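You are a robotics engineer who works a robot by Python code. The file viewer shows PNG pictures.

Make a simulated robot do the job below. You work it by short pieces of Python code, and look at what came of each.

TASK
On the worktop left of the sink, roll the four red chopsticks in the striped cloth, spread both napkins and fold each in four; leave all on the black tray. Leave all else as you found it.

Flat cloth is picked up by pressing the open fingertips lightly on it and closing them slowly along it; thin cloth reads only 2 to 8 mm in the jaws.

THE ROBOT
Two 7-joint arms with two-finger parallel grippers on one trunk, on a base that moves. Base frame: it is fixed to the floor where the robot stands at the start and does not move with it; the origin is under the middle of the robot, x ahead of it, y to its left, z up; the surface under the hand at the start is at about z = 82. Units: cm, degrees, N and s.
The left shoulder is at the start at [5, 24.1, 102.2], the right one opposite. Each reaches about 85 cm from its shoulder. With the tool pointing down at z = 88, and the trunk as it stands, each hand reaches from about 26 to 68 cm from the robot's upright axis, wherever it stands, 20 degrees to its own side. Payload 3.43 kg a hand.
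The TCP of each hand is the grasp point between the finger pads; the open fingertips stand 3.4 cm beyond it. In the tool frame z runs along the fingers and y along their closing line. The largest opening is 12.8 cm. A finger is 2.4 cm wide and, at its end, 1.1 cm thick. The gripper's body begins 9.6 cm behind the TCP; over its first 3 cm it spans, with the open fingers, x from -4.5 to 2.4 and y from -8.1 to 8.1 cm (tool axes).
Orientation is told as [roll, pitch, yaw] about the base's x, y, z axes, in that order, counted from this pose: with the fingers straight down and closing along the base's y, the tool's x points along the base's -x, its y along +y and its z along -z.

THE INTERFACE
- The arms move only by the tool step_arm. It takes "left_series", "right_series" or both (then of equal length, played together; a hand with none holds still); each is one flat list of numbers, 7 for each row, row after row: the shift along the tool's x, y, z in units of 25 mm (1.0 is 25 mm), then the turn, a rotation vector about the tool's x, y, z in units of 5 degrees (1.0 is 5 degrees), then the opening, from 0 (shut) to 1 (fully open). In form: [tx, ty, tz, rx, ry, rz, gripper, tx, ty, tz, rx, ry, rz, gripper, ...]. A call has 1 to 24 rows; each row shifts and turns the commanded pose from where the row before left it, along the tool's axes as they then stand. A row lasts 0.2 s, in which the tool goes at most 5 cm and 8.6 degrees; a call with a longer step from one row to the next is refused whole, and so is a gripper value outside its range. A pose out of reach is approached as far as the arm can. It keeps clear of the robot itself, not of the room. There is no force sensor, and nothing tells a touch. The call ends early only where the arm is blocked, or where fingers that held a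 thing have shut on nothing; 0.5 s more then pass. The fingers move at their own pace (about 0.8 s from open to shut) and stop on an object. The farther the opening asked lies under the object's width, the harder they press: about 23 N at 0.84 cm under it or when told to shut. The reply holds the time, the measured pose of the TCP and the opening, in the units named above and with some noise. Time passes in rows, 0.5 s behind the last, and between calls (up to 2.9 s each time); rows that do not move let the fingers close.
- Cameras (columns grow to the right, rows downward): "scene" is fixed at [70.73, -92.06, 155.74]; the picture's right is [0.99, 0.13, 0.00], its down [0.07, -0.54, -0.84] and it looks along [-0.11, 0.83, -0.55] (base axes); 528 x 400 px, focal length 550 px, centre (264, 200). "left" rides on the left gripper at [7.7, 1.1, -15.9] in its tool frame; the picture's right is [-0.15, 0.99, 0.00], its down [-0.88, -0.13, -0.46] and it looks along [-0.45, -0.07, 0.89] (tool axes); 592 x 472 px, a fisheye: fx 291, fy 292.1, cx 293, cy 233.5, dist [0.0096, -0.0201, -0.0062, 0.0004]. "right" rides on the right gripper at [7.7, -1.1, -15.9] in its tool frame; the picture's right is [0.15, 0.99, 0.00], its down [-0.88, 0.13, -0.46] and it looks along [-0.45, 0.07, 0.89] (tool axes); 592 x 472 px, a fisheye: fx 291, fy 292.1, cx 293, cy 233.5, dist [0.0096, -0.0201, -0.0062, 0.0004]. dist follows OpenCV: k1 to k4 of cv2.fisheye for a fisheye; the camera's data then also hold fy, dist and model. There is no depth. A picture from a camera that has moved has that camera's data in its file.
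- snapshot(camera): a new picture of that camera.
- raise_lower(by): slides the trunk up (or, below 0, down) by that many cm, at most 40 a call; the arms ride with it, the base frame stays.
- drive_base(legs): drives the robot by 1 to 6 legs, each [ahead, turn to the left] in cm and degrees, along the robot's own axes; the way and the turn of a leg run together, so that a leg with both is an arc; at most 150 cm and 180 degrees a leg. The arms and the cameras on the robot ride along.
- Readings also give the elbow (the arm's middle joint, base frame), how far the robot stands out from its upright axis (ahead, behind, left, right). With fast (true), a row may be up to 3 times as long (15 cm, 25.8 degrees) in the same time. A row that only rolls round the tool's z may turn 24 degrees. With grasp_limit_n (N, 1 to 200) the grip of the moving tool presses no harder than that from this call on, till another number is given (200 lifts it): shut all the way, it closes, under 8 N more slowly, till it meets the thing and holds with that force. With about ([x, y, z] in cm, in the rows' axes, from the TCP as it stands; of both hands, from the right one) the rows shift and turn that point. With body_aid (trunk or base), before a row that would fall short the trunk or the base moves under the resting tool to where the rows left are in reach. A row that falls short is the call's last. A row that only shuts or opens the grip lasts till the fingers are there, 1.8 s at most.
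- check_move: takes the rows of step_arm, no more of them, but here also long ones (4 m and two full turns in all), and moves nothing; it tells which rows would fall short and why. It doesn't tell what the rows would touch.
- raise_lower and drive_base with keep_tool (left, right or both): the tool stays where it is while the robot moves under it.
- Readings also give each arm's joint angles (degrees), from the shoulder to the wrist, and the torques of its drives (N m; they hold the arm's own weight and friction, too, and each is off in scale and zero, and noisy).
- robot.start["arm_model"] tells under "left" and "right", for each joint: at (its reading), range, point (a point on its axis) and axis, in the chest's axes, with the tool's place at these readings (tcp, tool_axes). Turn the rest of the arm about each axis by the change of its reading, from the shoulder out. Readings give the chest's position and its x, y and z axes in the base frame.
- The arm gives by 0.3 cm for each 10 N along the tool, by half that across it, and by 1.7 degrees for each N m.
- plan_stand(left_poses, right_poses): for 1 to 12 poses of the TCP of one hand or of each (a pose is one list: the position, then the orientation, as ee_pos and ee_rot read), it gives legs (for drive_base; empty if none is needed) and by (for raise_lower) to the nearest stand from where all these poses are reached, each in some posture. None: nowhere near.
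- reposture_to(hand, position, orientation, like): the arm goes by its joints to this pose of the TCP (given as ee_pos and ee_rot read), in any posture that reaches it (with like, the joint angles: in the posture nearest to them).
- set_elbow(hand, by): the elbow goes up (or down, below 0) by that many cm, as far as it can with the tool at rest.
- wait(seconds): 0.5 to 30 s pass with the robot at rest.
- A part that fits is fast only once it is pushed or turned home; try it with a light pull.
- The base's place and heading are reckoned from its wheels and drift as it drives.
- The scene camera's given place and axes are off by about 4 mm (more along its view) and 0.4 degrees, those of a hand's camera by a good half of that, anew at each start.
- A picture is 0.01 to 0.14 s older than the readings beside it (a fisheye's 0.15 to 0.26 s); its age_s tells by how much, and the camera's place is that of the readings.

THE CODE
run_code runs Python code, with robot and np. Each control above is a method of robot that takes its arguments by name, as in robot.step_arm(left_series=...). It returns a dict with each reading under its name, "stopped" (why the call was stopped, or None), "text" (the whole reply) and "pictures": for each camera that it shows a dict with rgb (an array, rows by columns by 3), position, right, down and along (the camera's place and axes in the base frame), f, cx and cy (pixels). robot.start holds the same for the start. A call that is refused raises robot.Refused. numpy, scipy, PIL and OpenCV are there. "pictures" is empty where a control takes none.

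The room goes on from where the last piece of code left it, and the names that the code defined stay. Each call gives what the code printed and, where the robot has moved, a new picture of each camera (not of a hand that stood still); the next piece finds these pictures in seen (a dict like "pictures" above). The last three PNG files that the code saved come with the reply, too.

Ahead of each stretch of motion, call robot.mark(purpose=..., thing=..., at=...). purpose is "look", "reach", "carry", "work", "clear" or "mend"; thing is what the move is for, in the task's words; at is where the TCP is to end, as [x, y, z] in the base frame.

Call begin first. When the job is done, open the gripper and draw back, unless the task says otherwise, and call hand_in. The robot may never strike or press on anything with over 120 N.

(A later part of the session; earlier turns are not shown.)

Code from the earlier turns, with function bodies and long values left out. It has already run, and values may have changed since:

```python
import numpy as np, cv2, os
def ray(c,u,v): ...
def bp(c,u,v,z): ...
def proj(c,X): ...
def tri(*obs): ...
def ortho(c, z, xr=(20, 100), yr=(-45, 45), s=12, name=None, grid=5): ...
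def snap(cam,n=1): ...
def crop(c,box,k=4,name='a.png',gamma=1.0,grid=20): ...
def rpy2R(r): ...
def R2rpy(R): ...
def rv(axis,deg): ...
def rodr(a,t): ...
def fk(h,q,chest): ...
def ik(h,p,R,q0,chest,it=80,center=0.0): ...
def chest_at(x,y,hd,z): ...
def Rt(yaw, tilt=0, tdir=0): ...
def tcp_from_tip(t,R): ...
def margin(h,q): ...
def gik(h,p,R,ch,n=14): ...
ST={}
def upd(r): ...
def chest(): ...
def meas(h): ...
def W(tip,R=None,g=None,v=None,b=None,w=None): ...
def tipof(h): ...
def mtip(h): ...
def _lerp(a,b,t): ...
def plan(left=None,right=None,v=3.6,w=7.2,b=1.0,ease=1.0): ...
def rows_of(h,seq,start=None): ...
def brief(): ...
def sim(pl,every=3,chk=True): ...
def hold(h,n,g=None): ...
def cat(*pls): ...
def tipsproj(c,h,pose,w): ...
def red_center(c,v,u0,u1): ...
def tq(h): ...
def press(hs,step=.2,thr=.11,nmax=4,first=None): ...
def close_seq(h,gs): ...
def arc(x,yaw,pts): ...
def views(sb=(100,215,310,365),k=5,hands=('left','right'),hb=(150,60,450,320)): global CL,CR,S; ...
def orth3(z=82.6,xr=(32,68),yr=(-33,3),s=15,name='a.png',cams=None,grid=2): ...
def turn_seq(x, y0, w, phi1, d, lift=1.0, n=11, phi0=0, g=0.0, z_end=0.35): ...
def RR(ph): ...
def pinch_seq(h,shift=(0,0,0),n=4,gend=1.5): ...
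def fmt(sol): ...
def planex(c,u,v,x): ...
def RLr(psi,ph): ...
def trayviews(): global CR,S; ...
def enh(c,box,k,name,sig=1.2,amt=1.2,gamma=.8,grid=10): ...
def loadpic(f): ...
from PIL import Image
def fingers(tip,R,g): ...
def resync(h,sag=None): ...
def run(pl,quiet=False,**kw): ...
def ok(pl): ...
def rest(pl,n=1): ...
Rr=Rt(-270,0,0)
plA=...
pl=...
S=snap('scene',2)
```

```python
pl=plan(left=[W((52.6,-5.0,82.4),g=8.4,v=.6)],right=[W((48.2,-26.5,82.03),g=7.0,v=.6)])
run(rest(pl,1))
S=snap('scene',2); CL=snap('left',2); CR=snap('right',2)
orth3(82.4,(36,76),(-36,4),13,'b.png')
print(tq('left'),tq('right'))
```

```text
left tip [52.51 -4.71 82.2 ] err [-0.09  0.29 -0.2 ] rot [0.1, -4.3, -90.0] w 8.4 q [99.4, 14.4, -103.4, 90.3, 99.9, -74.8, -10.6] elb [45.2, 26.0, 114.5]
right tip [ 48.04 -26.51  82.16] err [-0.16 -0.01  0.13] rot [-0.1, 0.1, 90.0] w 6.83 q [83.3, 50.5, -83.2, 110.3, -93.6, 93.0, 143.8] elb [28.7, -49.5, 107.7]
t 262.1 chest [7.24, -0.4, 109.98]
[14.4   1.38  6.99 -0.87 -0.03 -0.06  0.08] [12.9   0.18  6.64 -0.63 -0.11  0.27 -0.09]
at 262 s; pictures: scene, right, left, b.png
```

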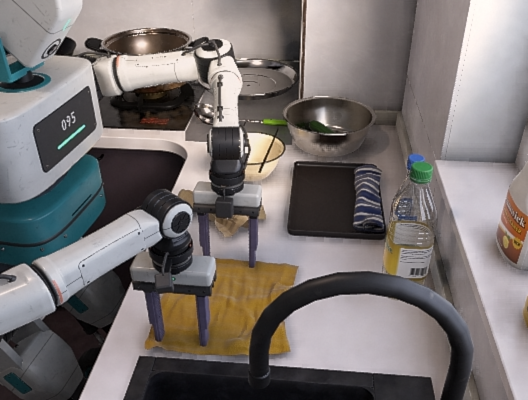

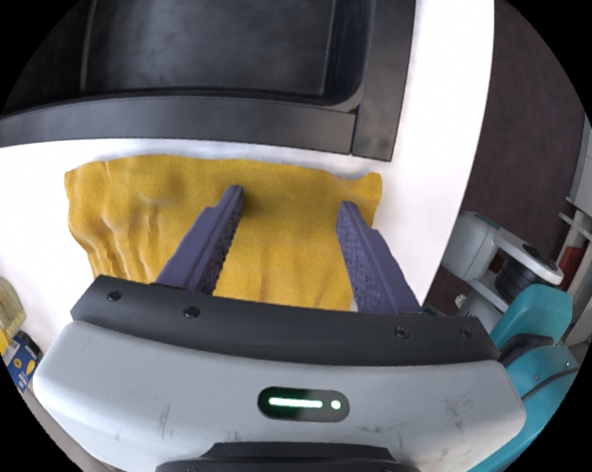

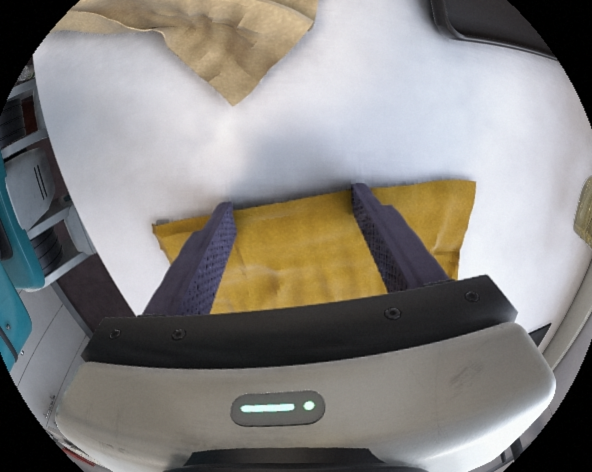

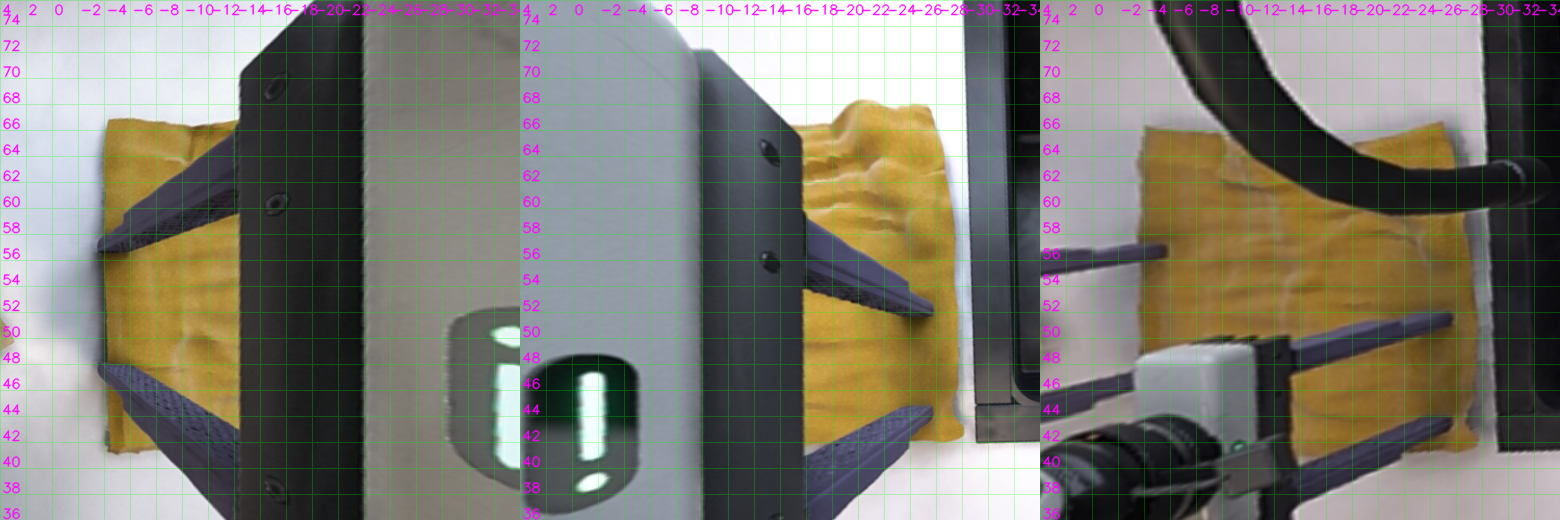

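```python
print(bp(CL,234,106,82.4))
pl=plan(left=[W((52.6,-5.0,86),g=8.4,v=2.5),W((55,8,97),Rt(-90,18,-85),g=6.5),W((59,24,103),Rt(-88,36,-80),g=5.4)],
        right=[W((48.2,-26.5,85.6),g=7.0,v=2.5),W((50,-13,91),g=5),W((52.8,4.5,88.5),Rt(-270,0,0),g=3.4)])
sim(pl,3)
```

```text
[49.85  2.9  82.4 ]
left 2 [53.1 -2.5 88.1] [101.  21. -95.  93. 101. -82. -13.] 0.0 elb [ 44.  29. 115.] wr [ 53.   1. 115.]
left 5 [54.4  5.  94.5] [103.  39. -87. 100. 106. -85. -22.] 0.0 elb [ 41.  39. 116.] wr [ 54.  12. 121.]
left 8 [56.4 13.5 99. ] [102.  55. -81.  99. 112. -87. -36.] 0.0 elb [ 36.  45. 114.] wr [ 55.  24. 124.]
left 11 [ 58.6  22.5 102.4] [ 99.  66. -75.  89. 119. -90. -53.] 0.0 elb [ 31.  49. 113.] wr [ 56.  37. 125.]
left 12 [ 59.  24. 103.] [ 98.  67. -74.  86. 121. -91. -56.] 0.0 elb [ 31.  50. 113.] wr [ 56.  40. 125.]
left 13 rows; min margin 24 max err 0.0
right 2 [ 48.5 -23.9  86.6] [ 95.  46. -90. 109. -85.  93. 147.] 0.0 elb [ 31. -48. 112.] wr [ 49. -24. 114.]
right 5 [ 49.6 -16.1  89.8] [105.  32. -97. 103. -77.  89. 154.] 0.0 elb [ 35. -42. 117.] wr [ 50. -16. 117.]
right 8 [51.  -7.  90.1] [ 111.   15. -103.   92.  -70.   83.  157.] 0.0 elb [ 38. -34. 120.] wr [ 51.  -7. 117.]
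right 11 [52.5  2.9 88.7] [ 110.   -4. -106.   74.  -65.   80.  157.] 0.0 elb [ 39. -24. 120.] wr [ 53.   3. 116.]
right 12 [52.8  4.5 88.5] [ 110.   -7. -106.   70.  -65.   80.  156.] 0.0 elb [ 39. -22. 120.] wr [ 53.   4. 116.]
right 13 rows; min margin 14 max err 0.0
every row is in reach
at 262 s; pictures: scene
```

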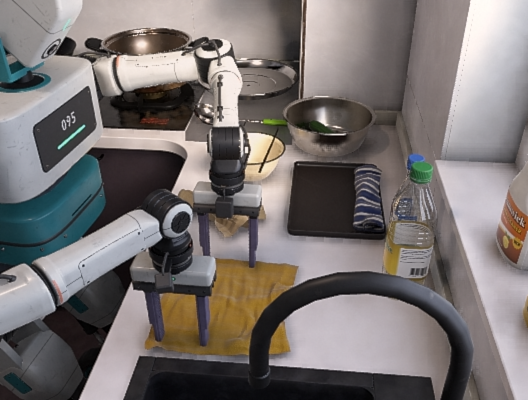

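```python
CL=snap('left',5)
ortho(CL,82.5,(38,64),(-2,18),30,'a.png',2)
enh(CL,(130,0,340,130),5,'b.png',grid=20)
```

```text
at 262 s; pictures: a.png, b.png
```

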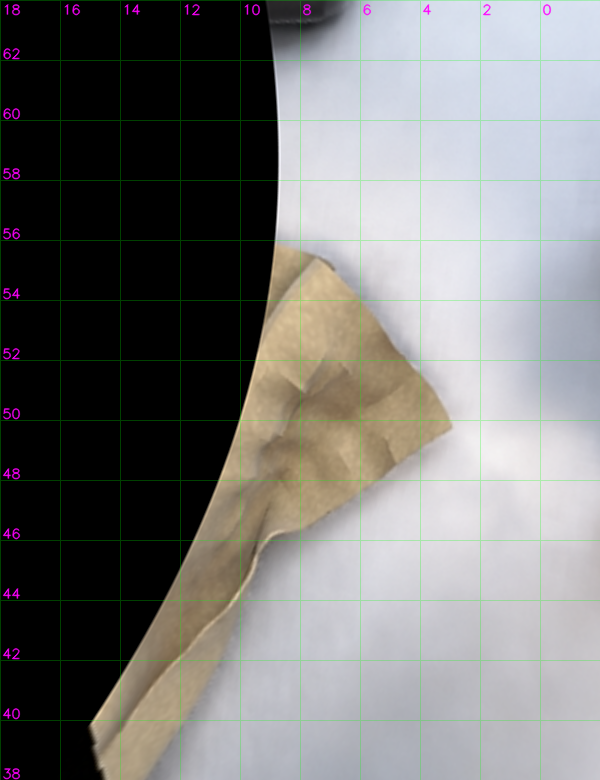

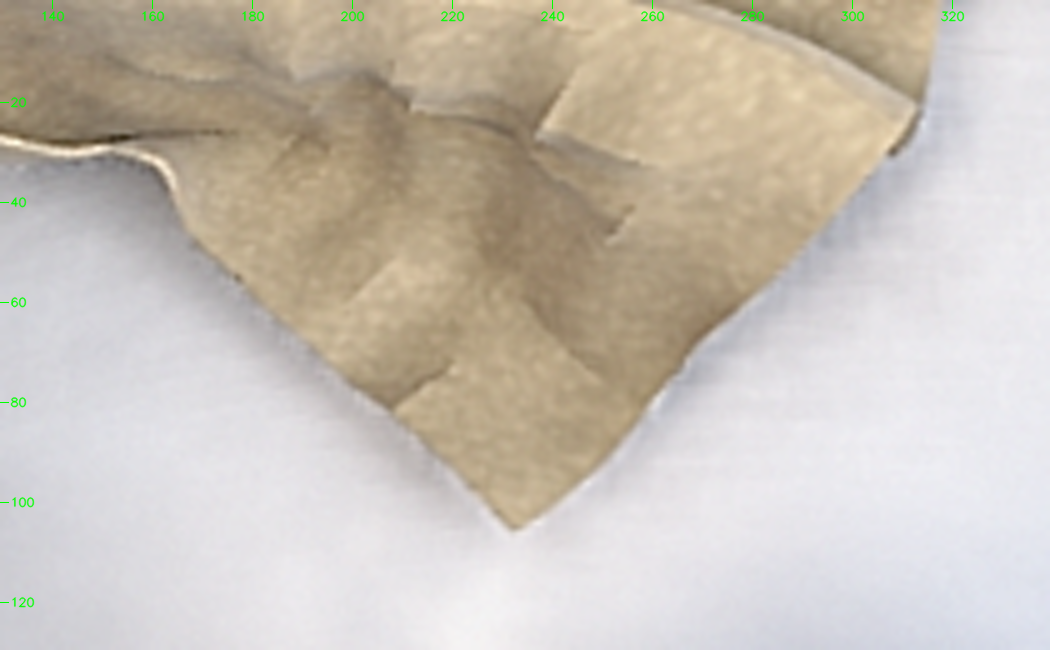

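```python
pl=plan(left=[W((52.6,-5.0,86),g=8.4,v=2.5),W((55,9,97),Rt(-90,18,-85),g=6.5),W((59,26,103),Rt(-86,34,-80),g=5.4)],
        right=[W((48.2,-26.5,85.6),g=7.0,v=2.5),W((49.5,-12,90),g=5),W((50.6,5.0,86.5),Rt(-272,0,0),g=3.3)])
ok(pl)
robot.mark(purpose='reach',thing='beige napkin',at=list(tcp_from_tip(np.array([50.6,5.2,82.05]),Rt(-272))))
run(rest(pl,1))
S=snap('scene',3); CL=snap('left',3); CR=snap('right',3)
im=ortho(CR,82.5,(42,60),(-4,14),40,None,2)
def drawf(im,tip,R,g,xr,yr,s,col=(255,0,0)):
    for f in fingers(np.array(tip,float),R,g):
        uv=np.stack([(yr[1]-f[:,1])*s,(xr[1]-f[:,0])*s],1); cv2.polylines(im,[uv.astype(np.int32)],True,col,1)
drawf(im,(50.4,5.2,82.2),Rt(-272),3.3,(42,60),(-4,14),40)
Image.fromarray(im).save('a.png')
orth3(82.4,(36,76),(-36,4),13,'b.png')
```

```text
left tip [ 58.91  26.26 102.64] err [-0.09  0.26 -0.36] rot [3.7, -33.9, -86.9] w 5.51 q [106.2, 68.7, -84.2, 84.3, 122.5, -91.4, -57.7] elb [29.8, 49.9, 113.9]
right tip [50.35  4.96 86.58] err [-0.25 -0.04  0.08] rot [0.1, 0.0, 87.9] w 3.47 q [91.3, -4.6, -85.1, 76.2, -89.8, 95.0, 167.4] elb [40.9, -23.4, 111.0]
t 265.4 chest [7.25, -0.42, 110.1]
at 265 s; pictures: scene, right, left, a.png, b.png
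```

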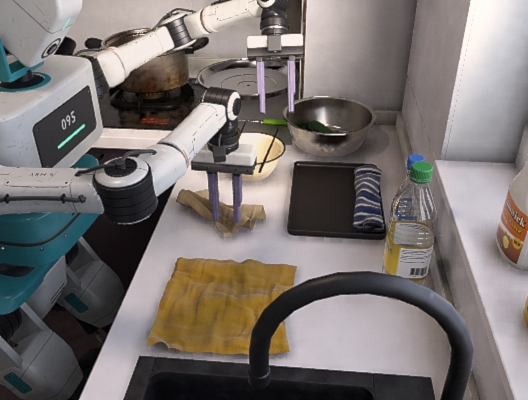

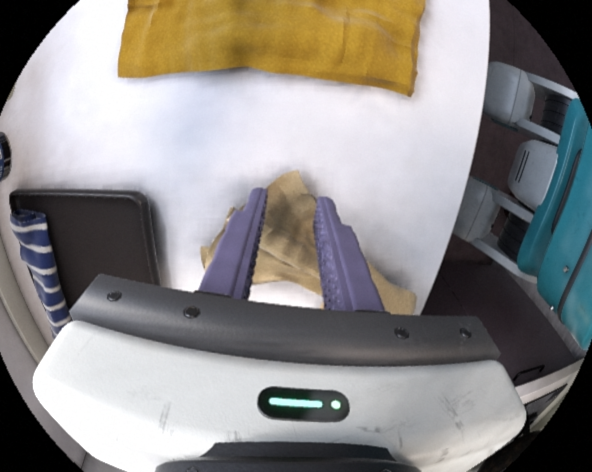

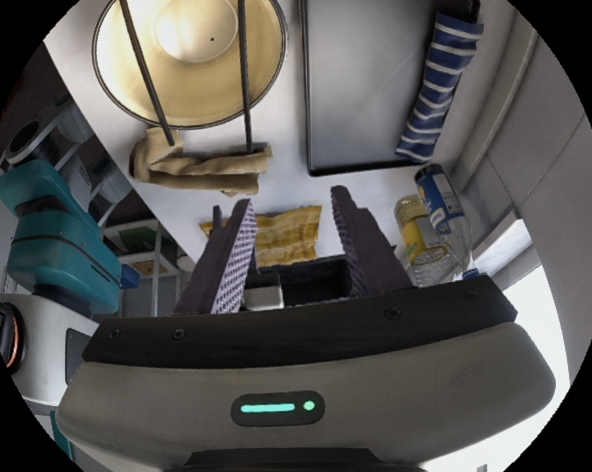

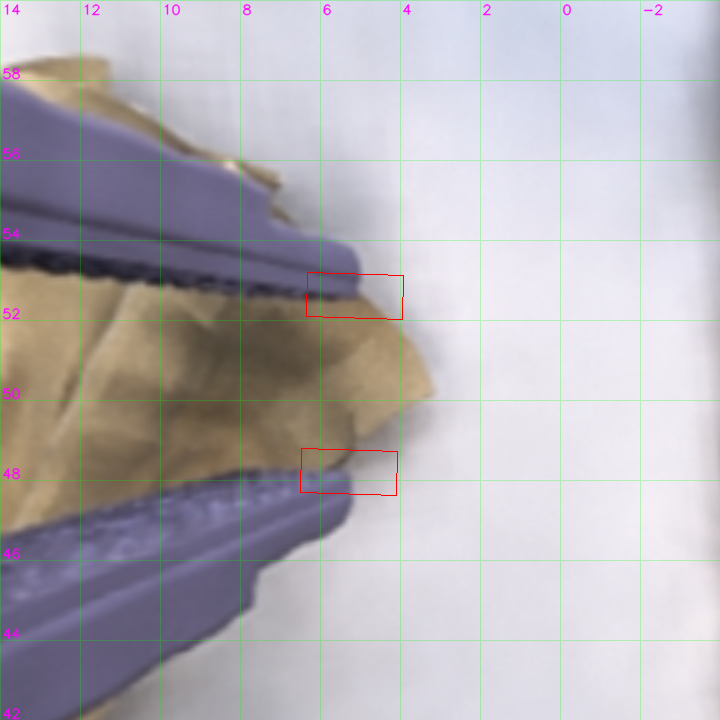

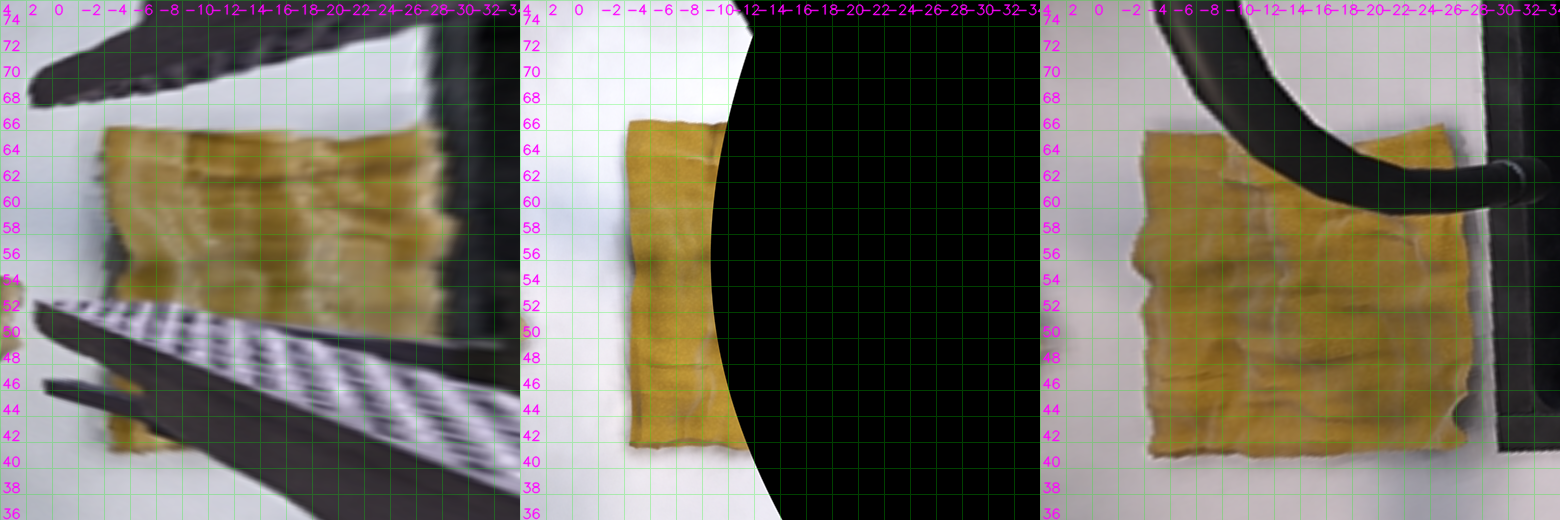

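```python
pl=plan(right=[W((50.85,5.65,82.8),Rt(-270),v=2),W((50.85,5.65,82.0),v=.7)])
pl=rest(pl,1)
ok(pl); run(pl)
run({'right':pinch_seq('right',n=3)},grasp_limit_n=15)
CR=snap('right',2); S=snap('scene',2)
enh(CR,(200,130,400,310),5,'a.png',grid=20)
enh(S,(165,170,285,260),8,'b.png',grid=20)
print(ST['right joints allow a turn about the tool\'s z of'] if 'right joints allow a turn about the tool\'s z of' in ST else '')
```

```text
left tip [ 58.9   26.22 102.65] err [-0.1   0.22 -0.35] rot [3.7, -33.9, -86.9] w 5.51 q [106.2, 68.7, -84.2, 84.4, 122.4, -91.4, -57.7] elb [29.8, 49.9, 114.0]
right tip [50.68  5.56 82.18] err [-0.17 -0.09  0.18] rot [-0.3, 0.0, 90.2] w 3.26 q [87.4, -5.6, -88.6, 75.0, -93.2, 90.9, 164.8] elb [40.8, -22.9, 108.8]
t 266.9 chest [7.24, -0.42, 110.1]
left tip [ 58.9   26.23 102.65] err [-0.1   0.23 -0.35] rot [3.7, -33.9, -86.9] w 5.51 q [106.2, 68.7, -84.2, 84.4, 122.4, -91.4, -57.6] elb [29.8, 49.9, 114.0]
right tip [50.64  5.61 82.18] err [-0.21 -0.04  0.18] rot [-0.3, -0.1, 90.2] w 0.0 q [87.4, -5.6, -88.6, 75.1, -93.2, 90.8, 164.8] elb [40.8, -22.9, 108.8]
t 269.5 chest [7.23, -0.42, 110.1]
[10.0, -330.0]
at 270 s; pictures: scene, right, a.png, b.png
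```

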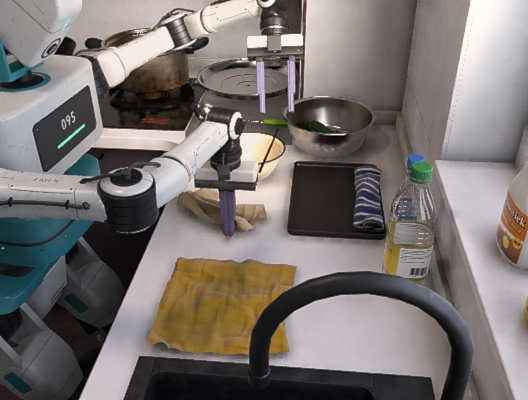

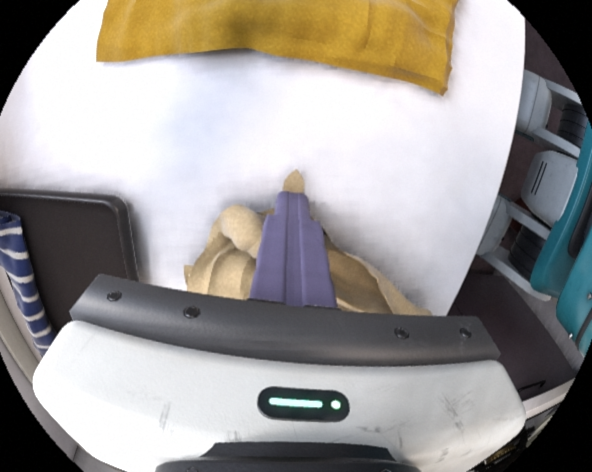

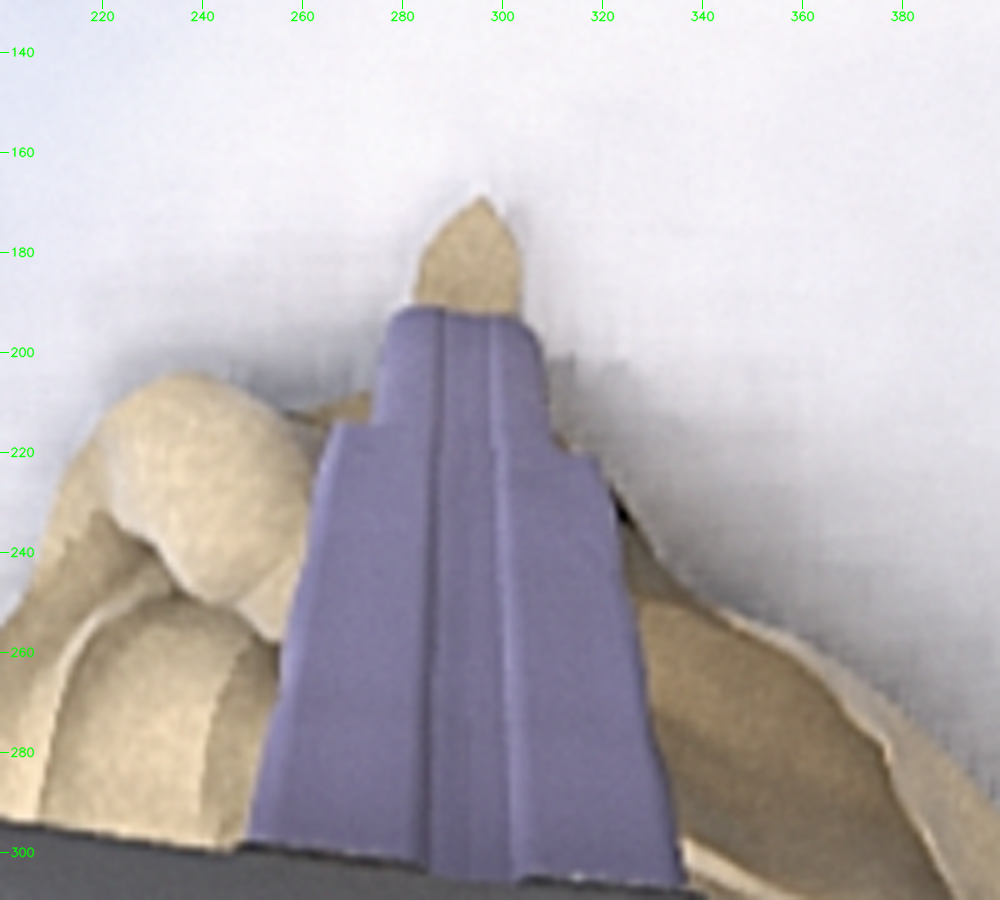

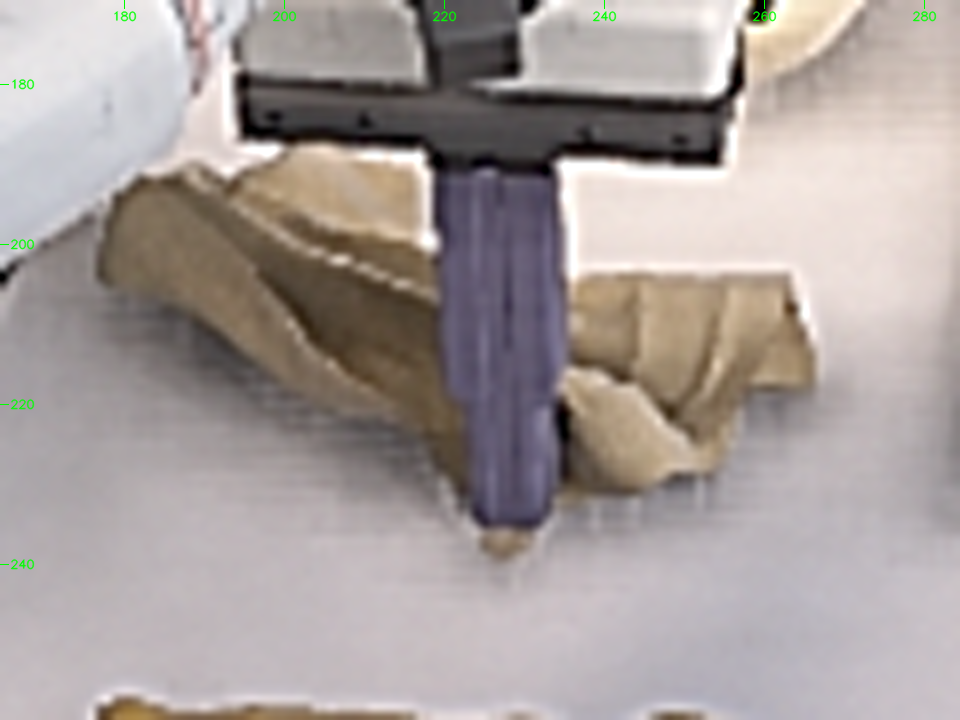

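```python
robot.mark(purpose='work',thing='beige napkin',at=list(tcp_from_tip(np.array([51,5.6,86.]),Rt(-268))))
run(rest(plan(right=[W((51,5.6,86),Rt(-268),v=1.5)]),1))
CR=snap('right',2); S=snap('scene',2)
enh(CR,(200,130,400,310),5,'a.png',grid=20)
enh(S,(165,170,285,260),8,'b.png',grid=20)
```

```text
left tip [ 58.91  26.23 102.65] err [-0.09  0.23 -0.35] rot [3.7, -33.9, -86.9] w 5.51 q [106.2, 68.7, -84.2, 84.4, 122.4, -91.4, -57.6] elb [29.8, 49.9, 114.0]
right tip [50.74  5.5  86.07] err [-0.26 -0.1   0.07] rot [-0.3, -0.1, 91.8] w 0.0 q [91.0, -5.6, -85.7, 74.9, -90.4, 94.2, 163.1] elb [40.9, -22.9, 110.8]
t 270.6 chest [7.25, -0.42, 110.1]
at 271 s; pictures: scene, right, a.png, b.png
```

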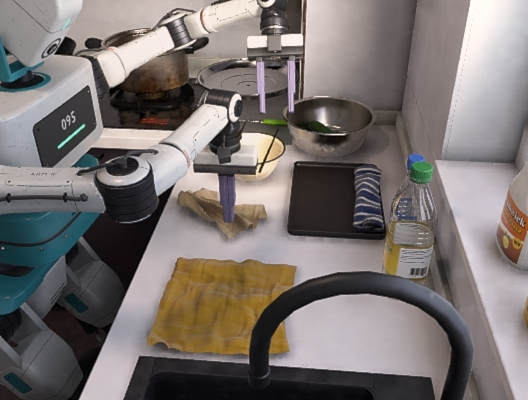

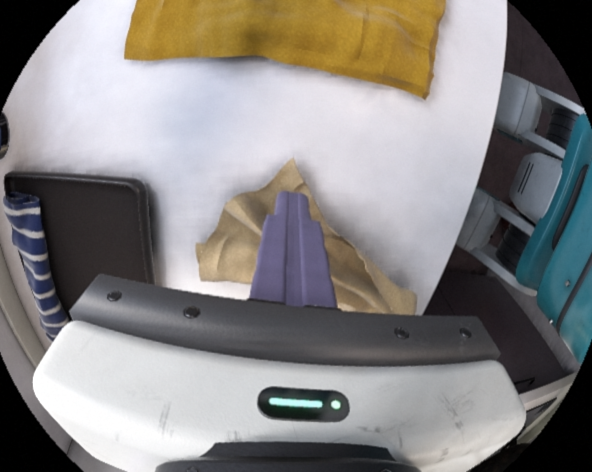

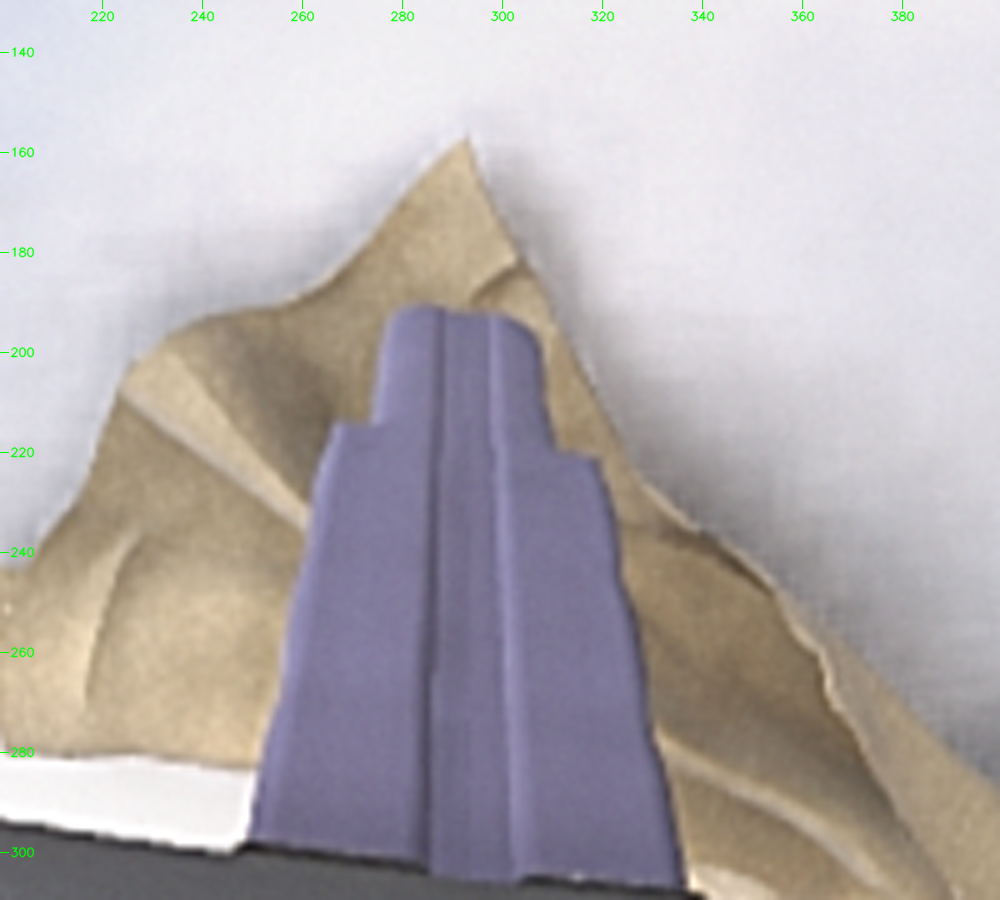

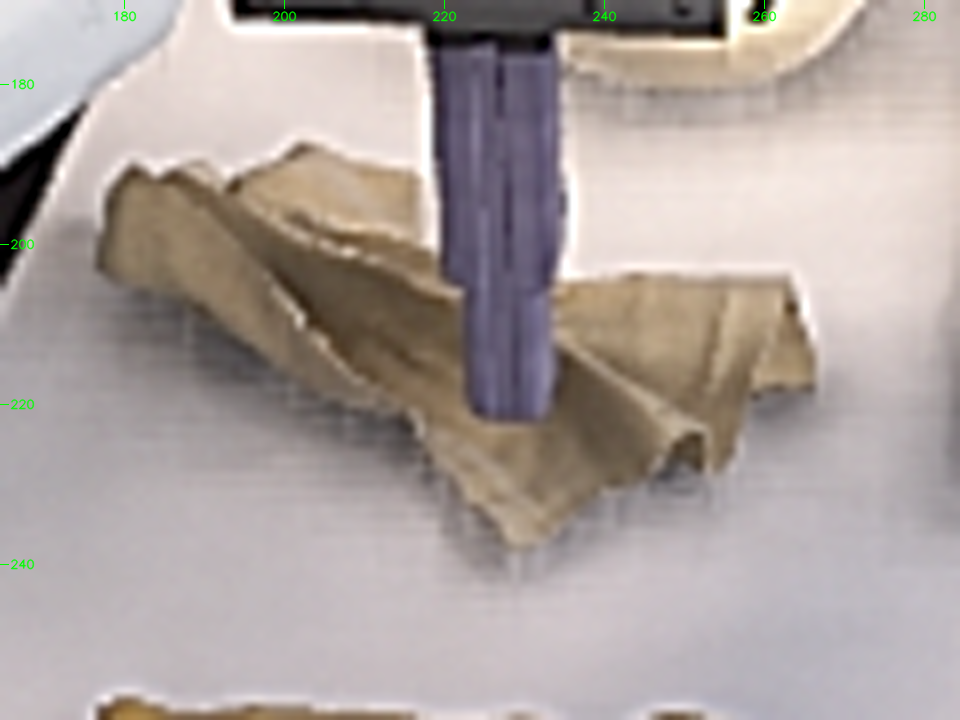

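```python
print(bp(CR,293,157,82.5), tri((CR,293,157),(S,230,238)))
Rr=Rt(-188)
robot.mark(purpose='mend',thing='beige napkin',at=list(tcp_from_tip(np.array([51.2,6.5,82.0]),Rr)))
pl=plan(right=[W((51.2,6.4,86.5),Rr,g=4.2,w=8.4)],ease=.4)
# pure roll rows may turn faster
pl={'right':[(tipof('right'),Rt(y),g) for y,g in((-254,1.2),(-232,2.6),(-209,3.8),(-192,4.2),(-188,4.2))]}
ok(pl); run(rest(pl,1))
CR=snap('right',3); S=snap('scene',2)
xr,yr=(42,60),(-2,16)
im=ortho(CR,82.6,xr,yr,40,None,2); drawf(im,(51.0,6.5,82.2),Rr,4.2,xr,yr,40)
Image.fromarray(im).save('a.png')
enh(CR,(200,110,400,310),5,'b.png',grid=20)
```

```text
[51.26  2.61 82.5 ] (array([51.07,  2.39, 83.31]), [np.float64(0.21285573550714362), np.float64(0.21285573550714484)])
left tip [ 58.92  26.23 102.64] err [-0.08  0.23 -0.36] rot [3.7, -33.9, -86.9] w 5.51 q [106.2, 68.7, -84.2, 84.4, 122.4, -91.4, -57.6] elb [29.8, 49.9, 114.0]
right tip [50.83  5.49 86.1 ] err [-0.17 -0.11  0.1 ] rot [-0.1, 0.0, 172.1] w 4.23 q [91.3, -5.7, -86.0, 74.2, -89.7, 94.0, 82.3] elb [40.9, -22.9, 110.9]
t 272.1 chest [7.25, -0.42, 110.1]
at 272 s; pictures: scene, right, a.png, b.png
```

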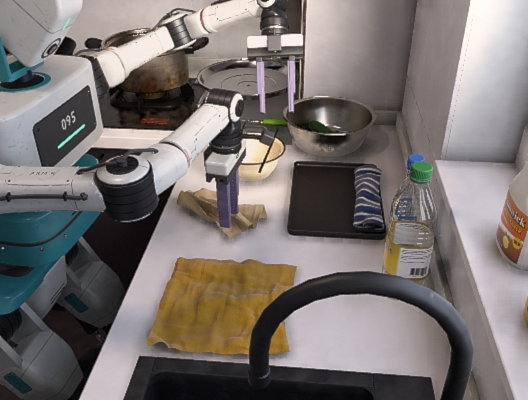

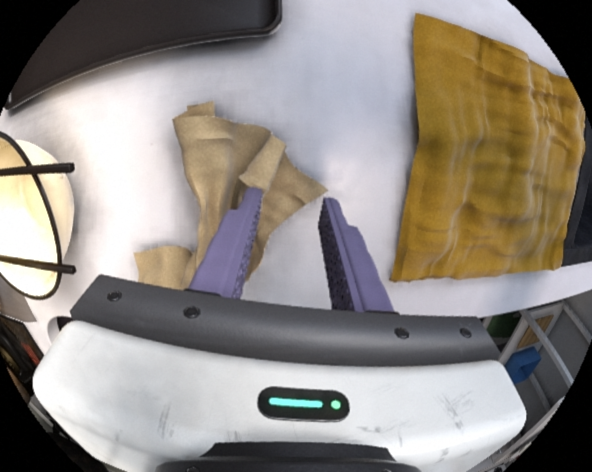

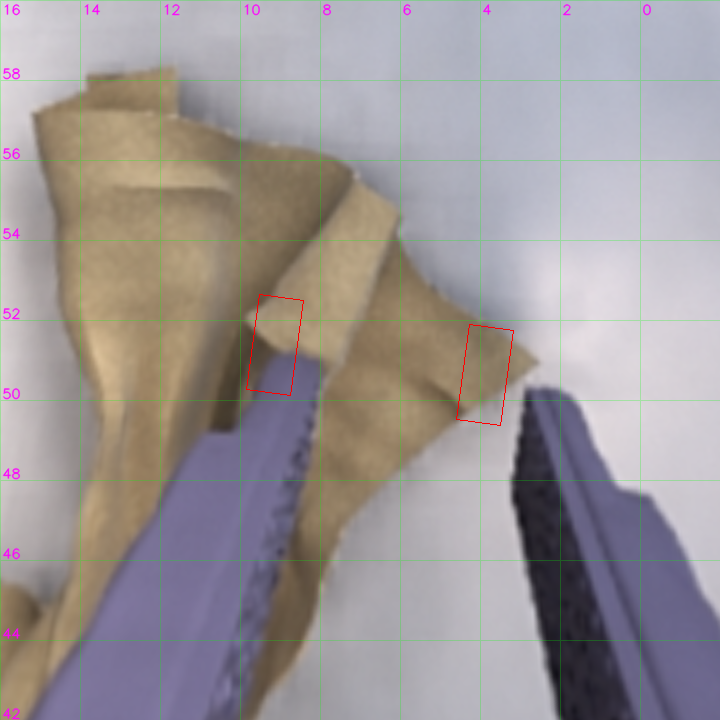

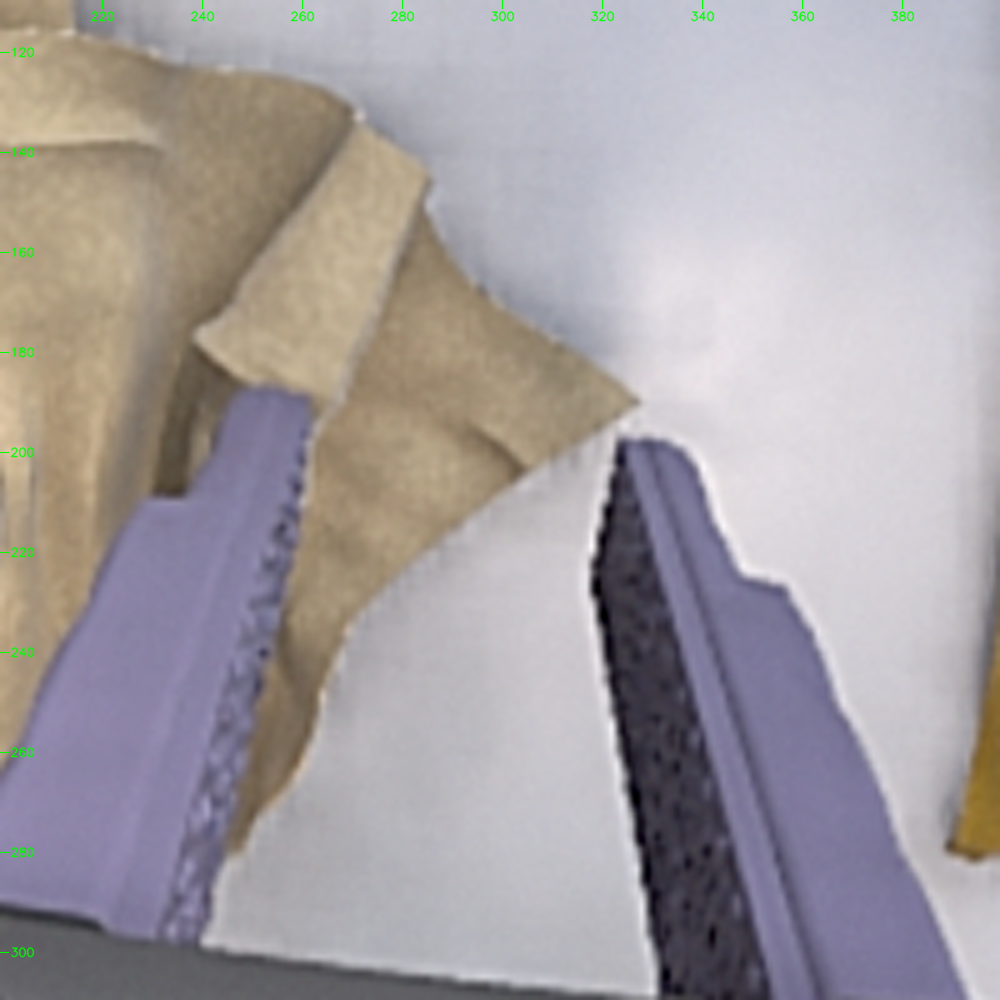

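```python
Rr=Rt(-178)
pl=plan(right=[W((50.85,4.0,84.4),Rr,g=4.7,v=1.8),W((50.85,4.05,82.7),Rr,g=4.7,v=1.6),W((50.85,4.05,82.02),g=4.7,v=.7)])
ok(pl); run(rest(pl,1))
CR=snap('right',1); im1=enh(CR,(220,130,380,290),4,None,grid=20)
run({'right':pinch_seq('right',n=5)},grasp_limit_n=15)
CR=snap('right',1); S=snap('scene',2)
Image.fromarray(np.hstack([im1,enh(CR,(220,130,380,290),4,None,grid=20)])).save('a.png')
enh(S,(165,170,285,260),8,'b.png',grid=20)
```

```text
left tip [ 58.9   26.23 102.66] err [-0.1   0.23 -0.34] rot [3.7, -33.9, -86.9] w 5.51 q [106.2, 68.7, -84.2, 84.4, 122.4, -91.4, -57.6] elb [29.8, 49.9, 114.0]
right tip [50.63  3.97 82.22] err [-0.22 -0.08  0.2 ] rot [-0.2, 0.1, -178.1] w 4.73 q [87.7, -2.5, -88.9, 78.2, -92.5, 90.5, 73.1] elb [40.9, -24.6, 108.9]
t 273.4 chest [7.23, -0.42, 110.11]
left tip [ 58.9   26.23 102.65] err [-0.1   0.23 -0.35] rot [3.7, -33.9, -86.9] w 5.51 q [106.2, 68.7, -84.2, 84.4, 122.4, -91.4, -57.6] elb [29.8, 49.9, 114.0]
right tip [50.63  3.97 82.22] err [-0.22 -0.08  0.2 ] rot [-0.3, 0.0, -178.1] w 0.2 q [87.7, -2.5, -88.8, 78.1, -92.5, 90.5, 73.0] elb [40.9, -24.6, 108.9]
t 281.9 chest [7.23, -0.42, 110.1]
at 282 s; pictures: scene, right, a.png, b.png
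```

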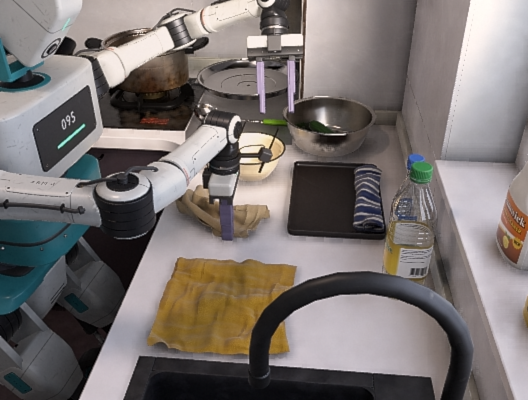

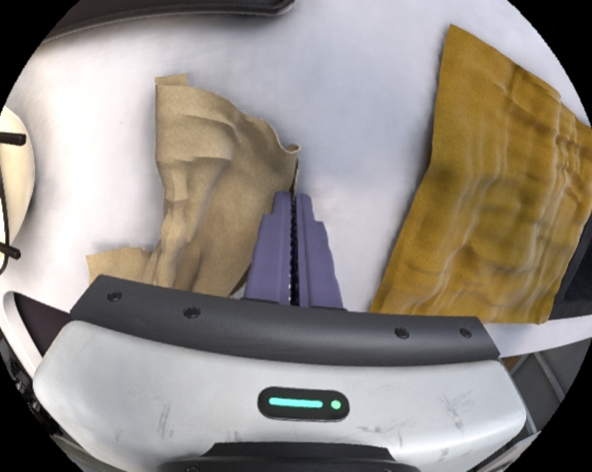

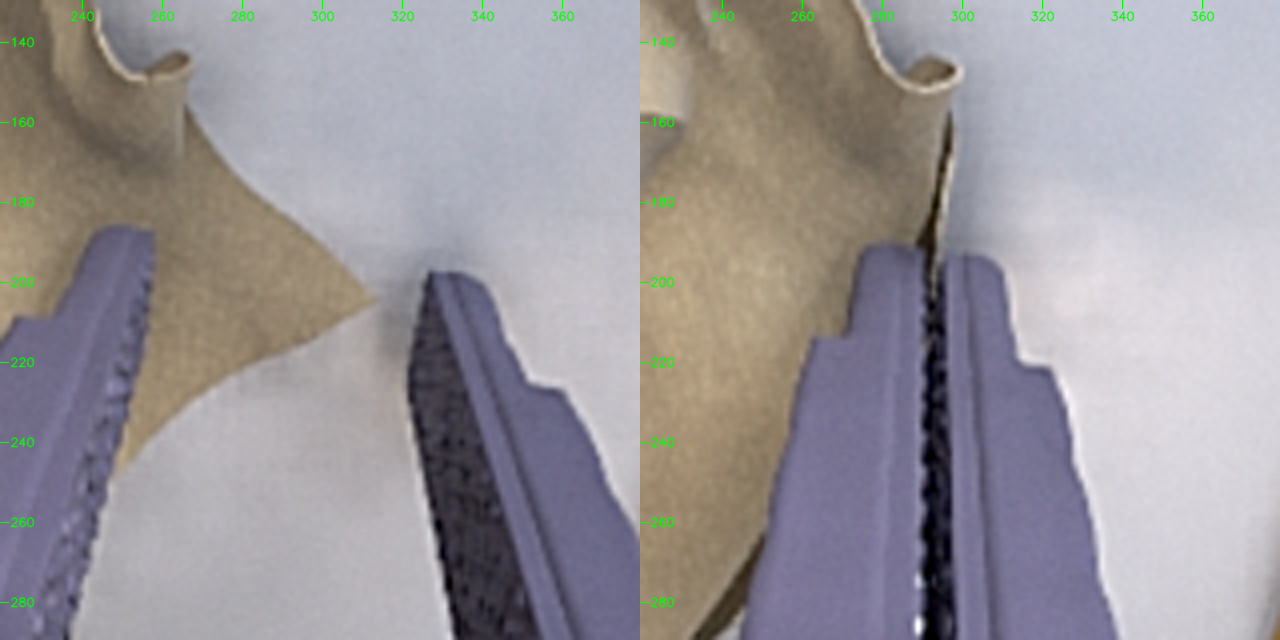

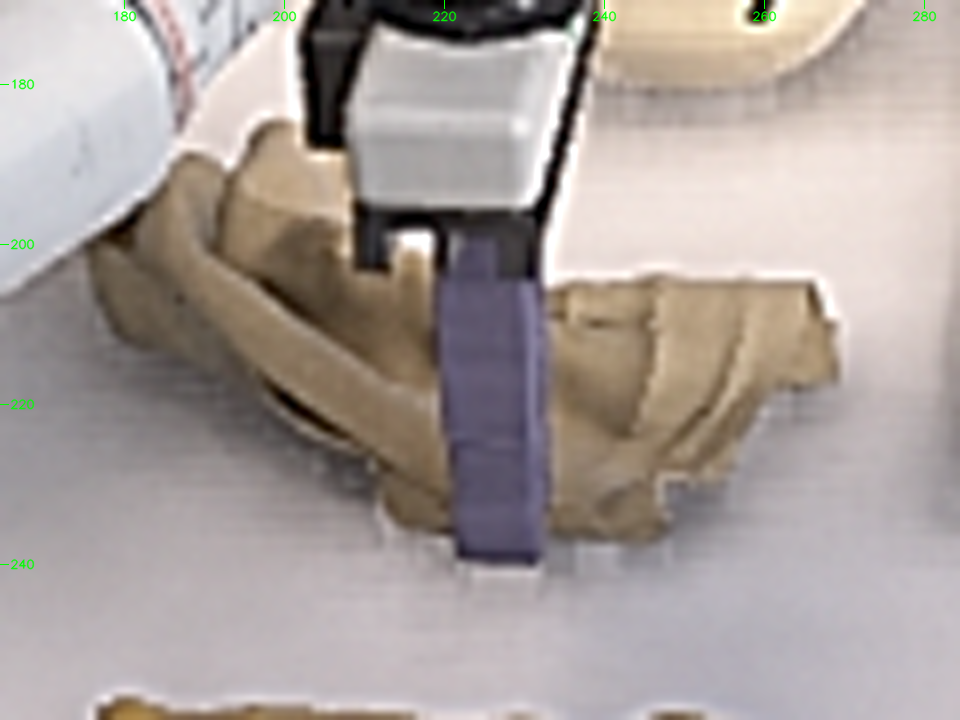

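```python
Rr=Rt(-250,58,18)
pl=plan(right=[W((52,6,94),Rt(-200,10,10)),W((56,5,109),Rt(-228,36,15)),W((62,2,122),Rr)],v=2.8,ease=1.3)
sim(pl,2)
```

```text
right 1 [51.2  4.6 85.6] [ 95.  -3. -92.  79. -87.  88.  81.] 0.0 elb [ 41. -24. 113.] wr [ 50.   4. 113.]
right 3 [51.7  5.5 90.9] [104.  -3. -92.  81. -82.  86.  92.] 0.0 elb [ 40. -24. 117.] wr [ 48.   5. 118.]
right 5 [52.6  5.8 96.2] [112.  -2. -92.  83. -80.  84. 103.] 0.0 elb [ 39. -25. 122.] wr [ 46.   4. 122.]
right 7 [ 54.    5.5 101.4] [119.   3. -92.  88. -81.  80. 115.] 0.0 elb [ 37. -27. 125.] wr [ 44.   2. 126.]
right 9 [ 55.4   5.2 106.6] [125.   5. -91.  91. -85.  78. 127.] 0.0 elb [ 35. -28. 128.] wr [ 42.   1. 130.]
right 11 [ 57.2   4.4 111.6] [128.   8. -90.  93. -89.  76. 136.] 0.0 elb [ 34. -30. 129.] wr [ 40.  -1. 132.]
right 13 [ 59.4   3.3 116.4] [128.  12. -87.  94. -94.  74. 143.] 0.0 elb [ 33. -32. 129.] wr [ 40.  -3. 134.]
right 15 [ 61.6   2.2 121.2] [ 128.   15.  -84.   94. -101.   73.  150.] 0.0 elb [ 33. -33. 129.] wr [ 40.  -5. 136.]
right 16 [ 62.   2. 122.] [ 127.   15.  -83.   93. -103.   74.  151.] 0.0 elb [ 33. -33. 129.] wr [ 40.  -5. 136.]
right 17 rows; min margin 20 max err 0.0
every row is in reach
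at 282 s; pictures: scene
```

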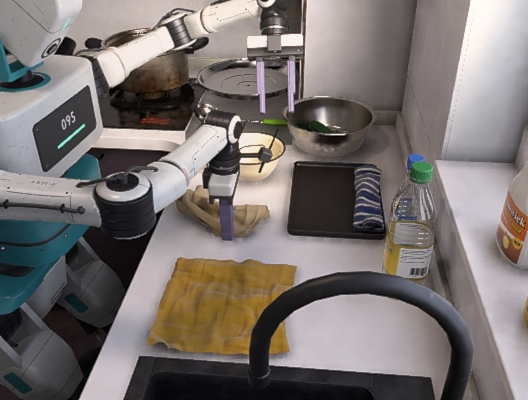

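```python
Rr=Rt(-248,58,18)
pl=plan(right=[W((52,6,94),Rt(-200,10,10)),W((56,5,109),Rt(-228,36,15)),W((62,1,123),Rr)],v=2.8,ease=1.3)
ok(pl)
robot.mark(purpose='work',thing='beige napkin',at=list(tcp_from_tip(np.array([62,1,123.]),Rr)))
run(rest(pl,1))
```

```text
left tip [ 58.91  26.24 102.64] err [-0.09  0.24 -0.36] rot [3.7, -33.9, -86.9] w 5.51 q [106.2, 68.7, -84.2, 84.4, 122.4, -91.4, -57.6] elb [29.8, 49.9, 114.0]
right tip [ 61.68   0.89 123.19] err [-0.32 -0.11  0.19] rot [-58.0, 3.6, 110.3] w 0.2 q [115.8, 13.4, -67.2, 93.4, -112.5, 86.2, 143.5] elb [36.4, -32.9, 124.11]
t 285.7 chest [7.25, -0.42, 110.1]
at 286 s; pictures: scene, right
```

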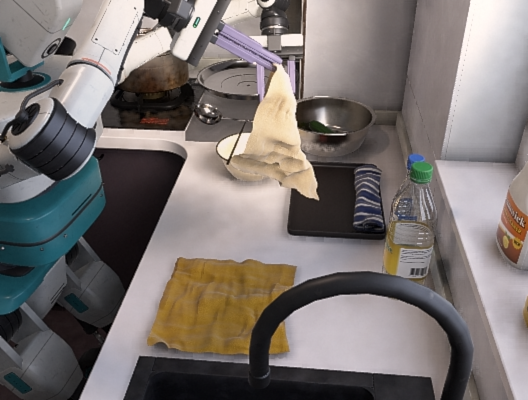

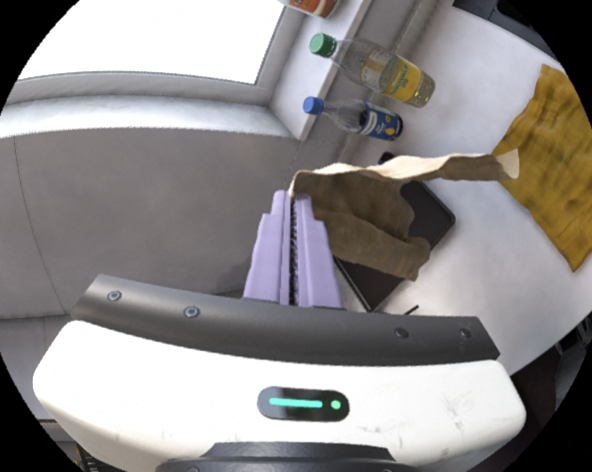

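```python
S=snap('scene',1); S=snap('scene',4); CR=snap('right',3); CL=snap('left',4)
enh(S,(205,40,325,240),5,'a.png',grid=10)
enh(CL,(200,160,400,320),5,'b.png',grid=20,gamma=.7)
enh(CR,(280,100,540,330),4,'c.png',grid=20)
```

```text
at 289 s; pictures: a.png, b.png, c.png
```

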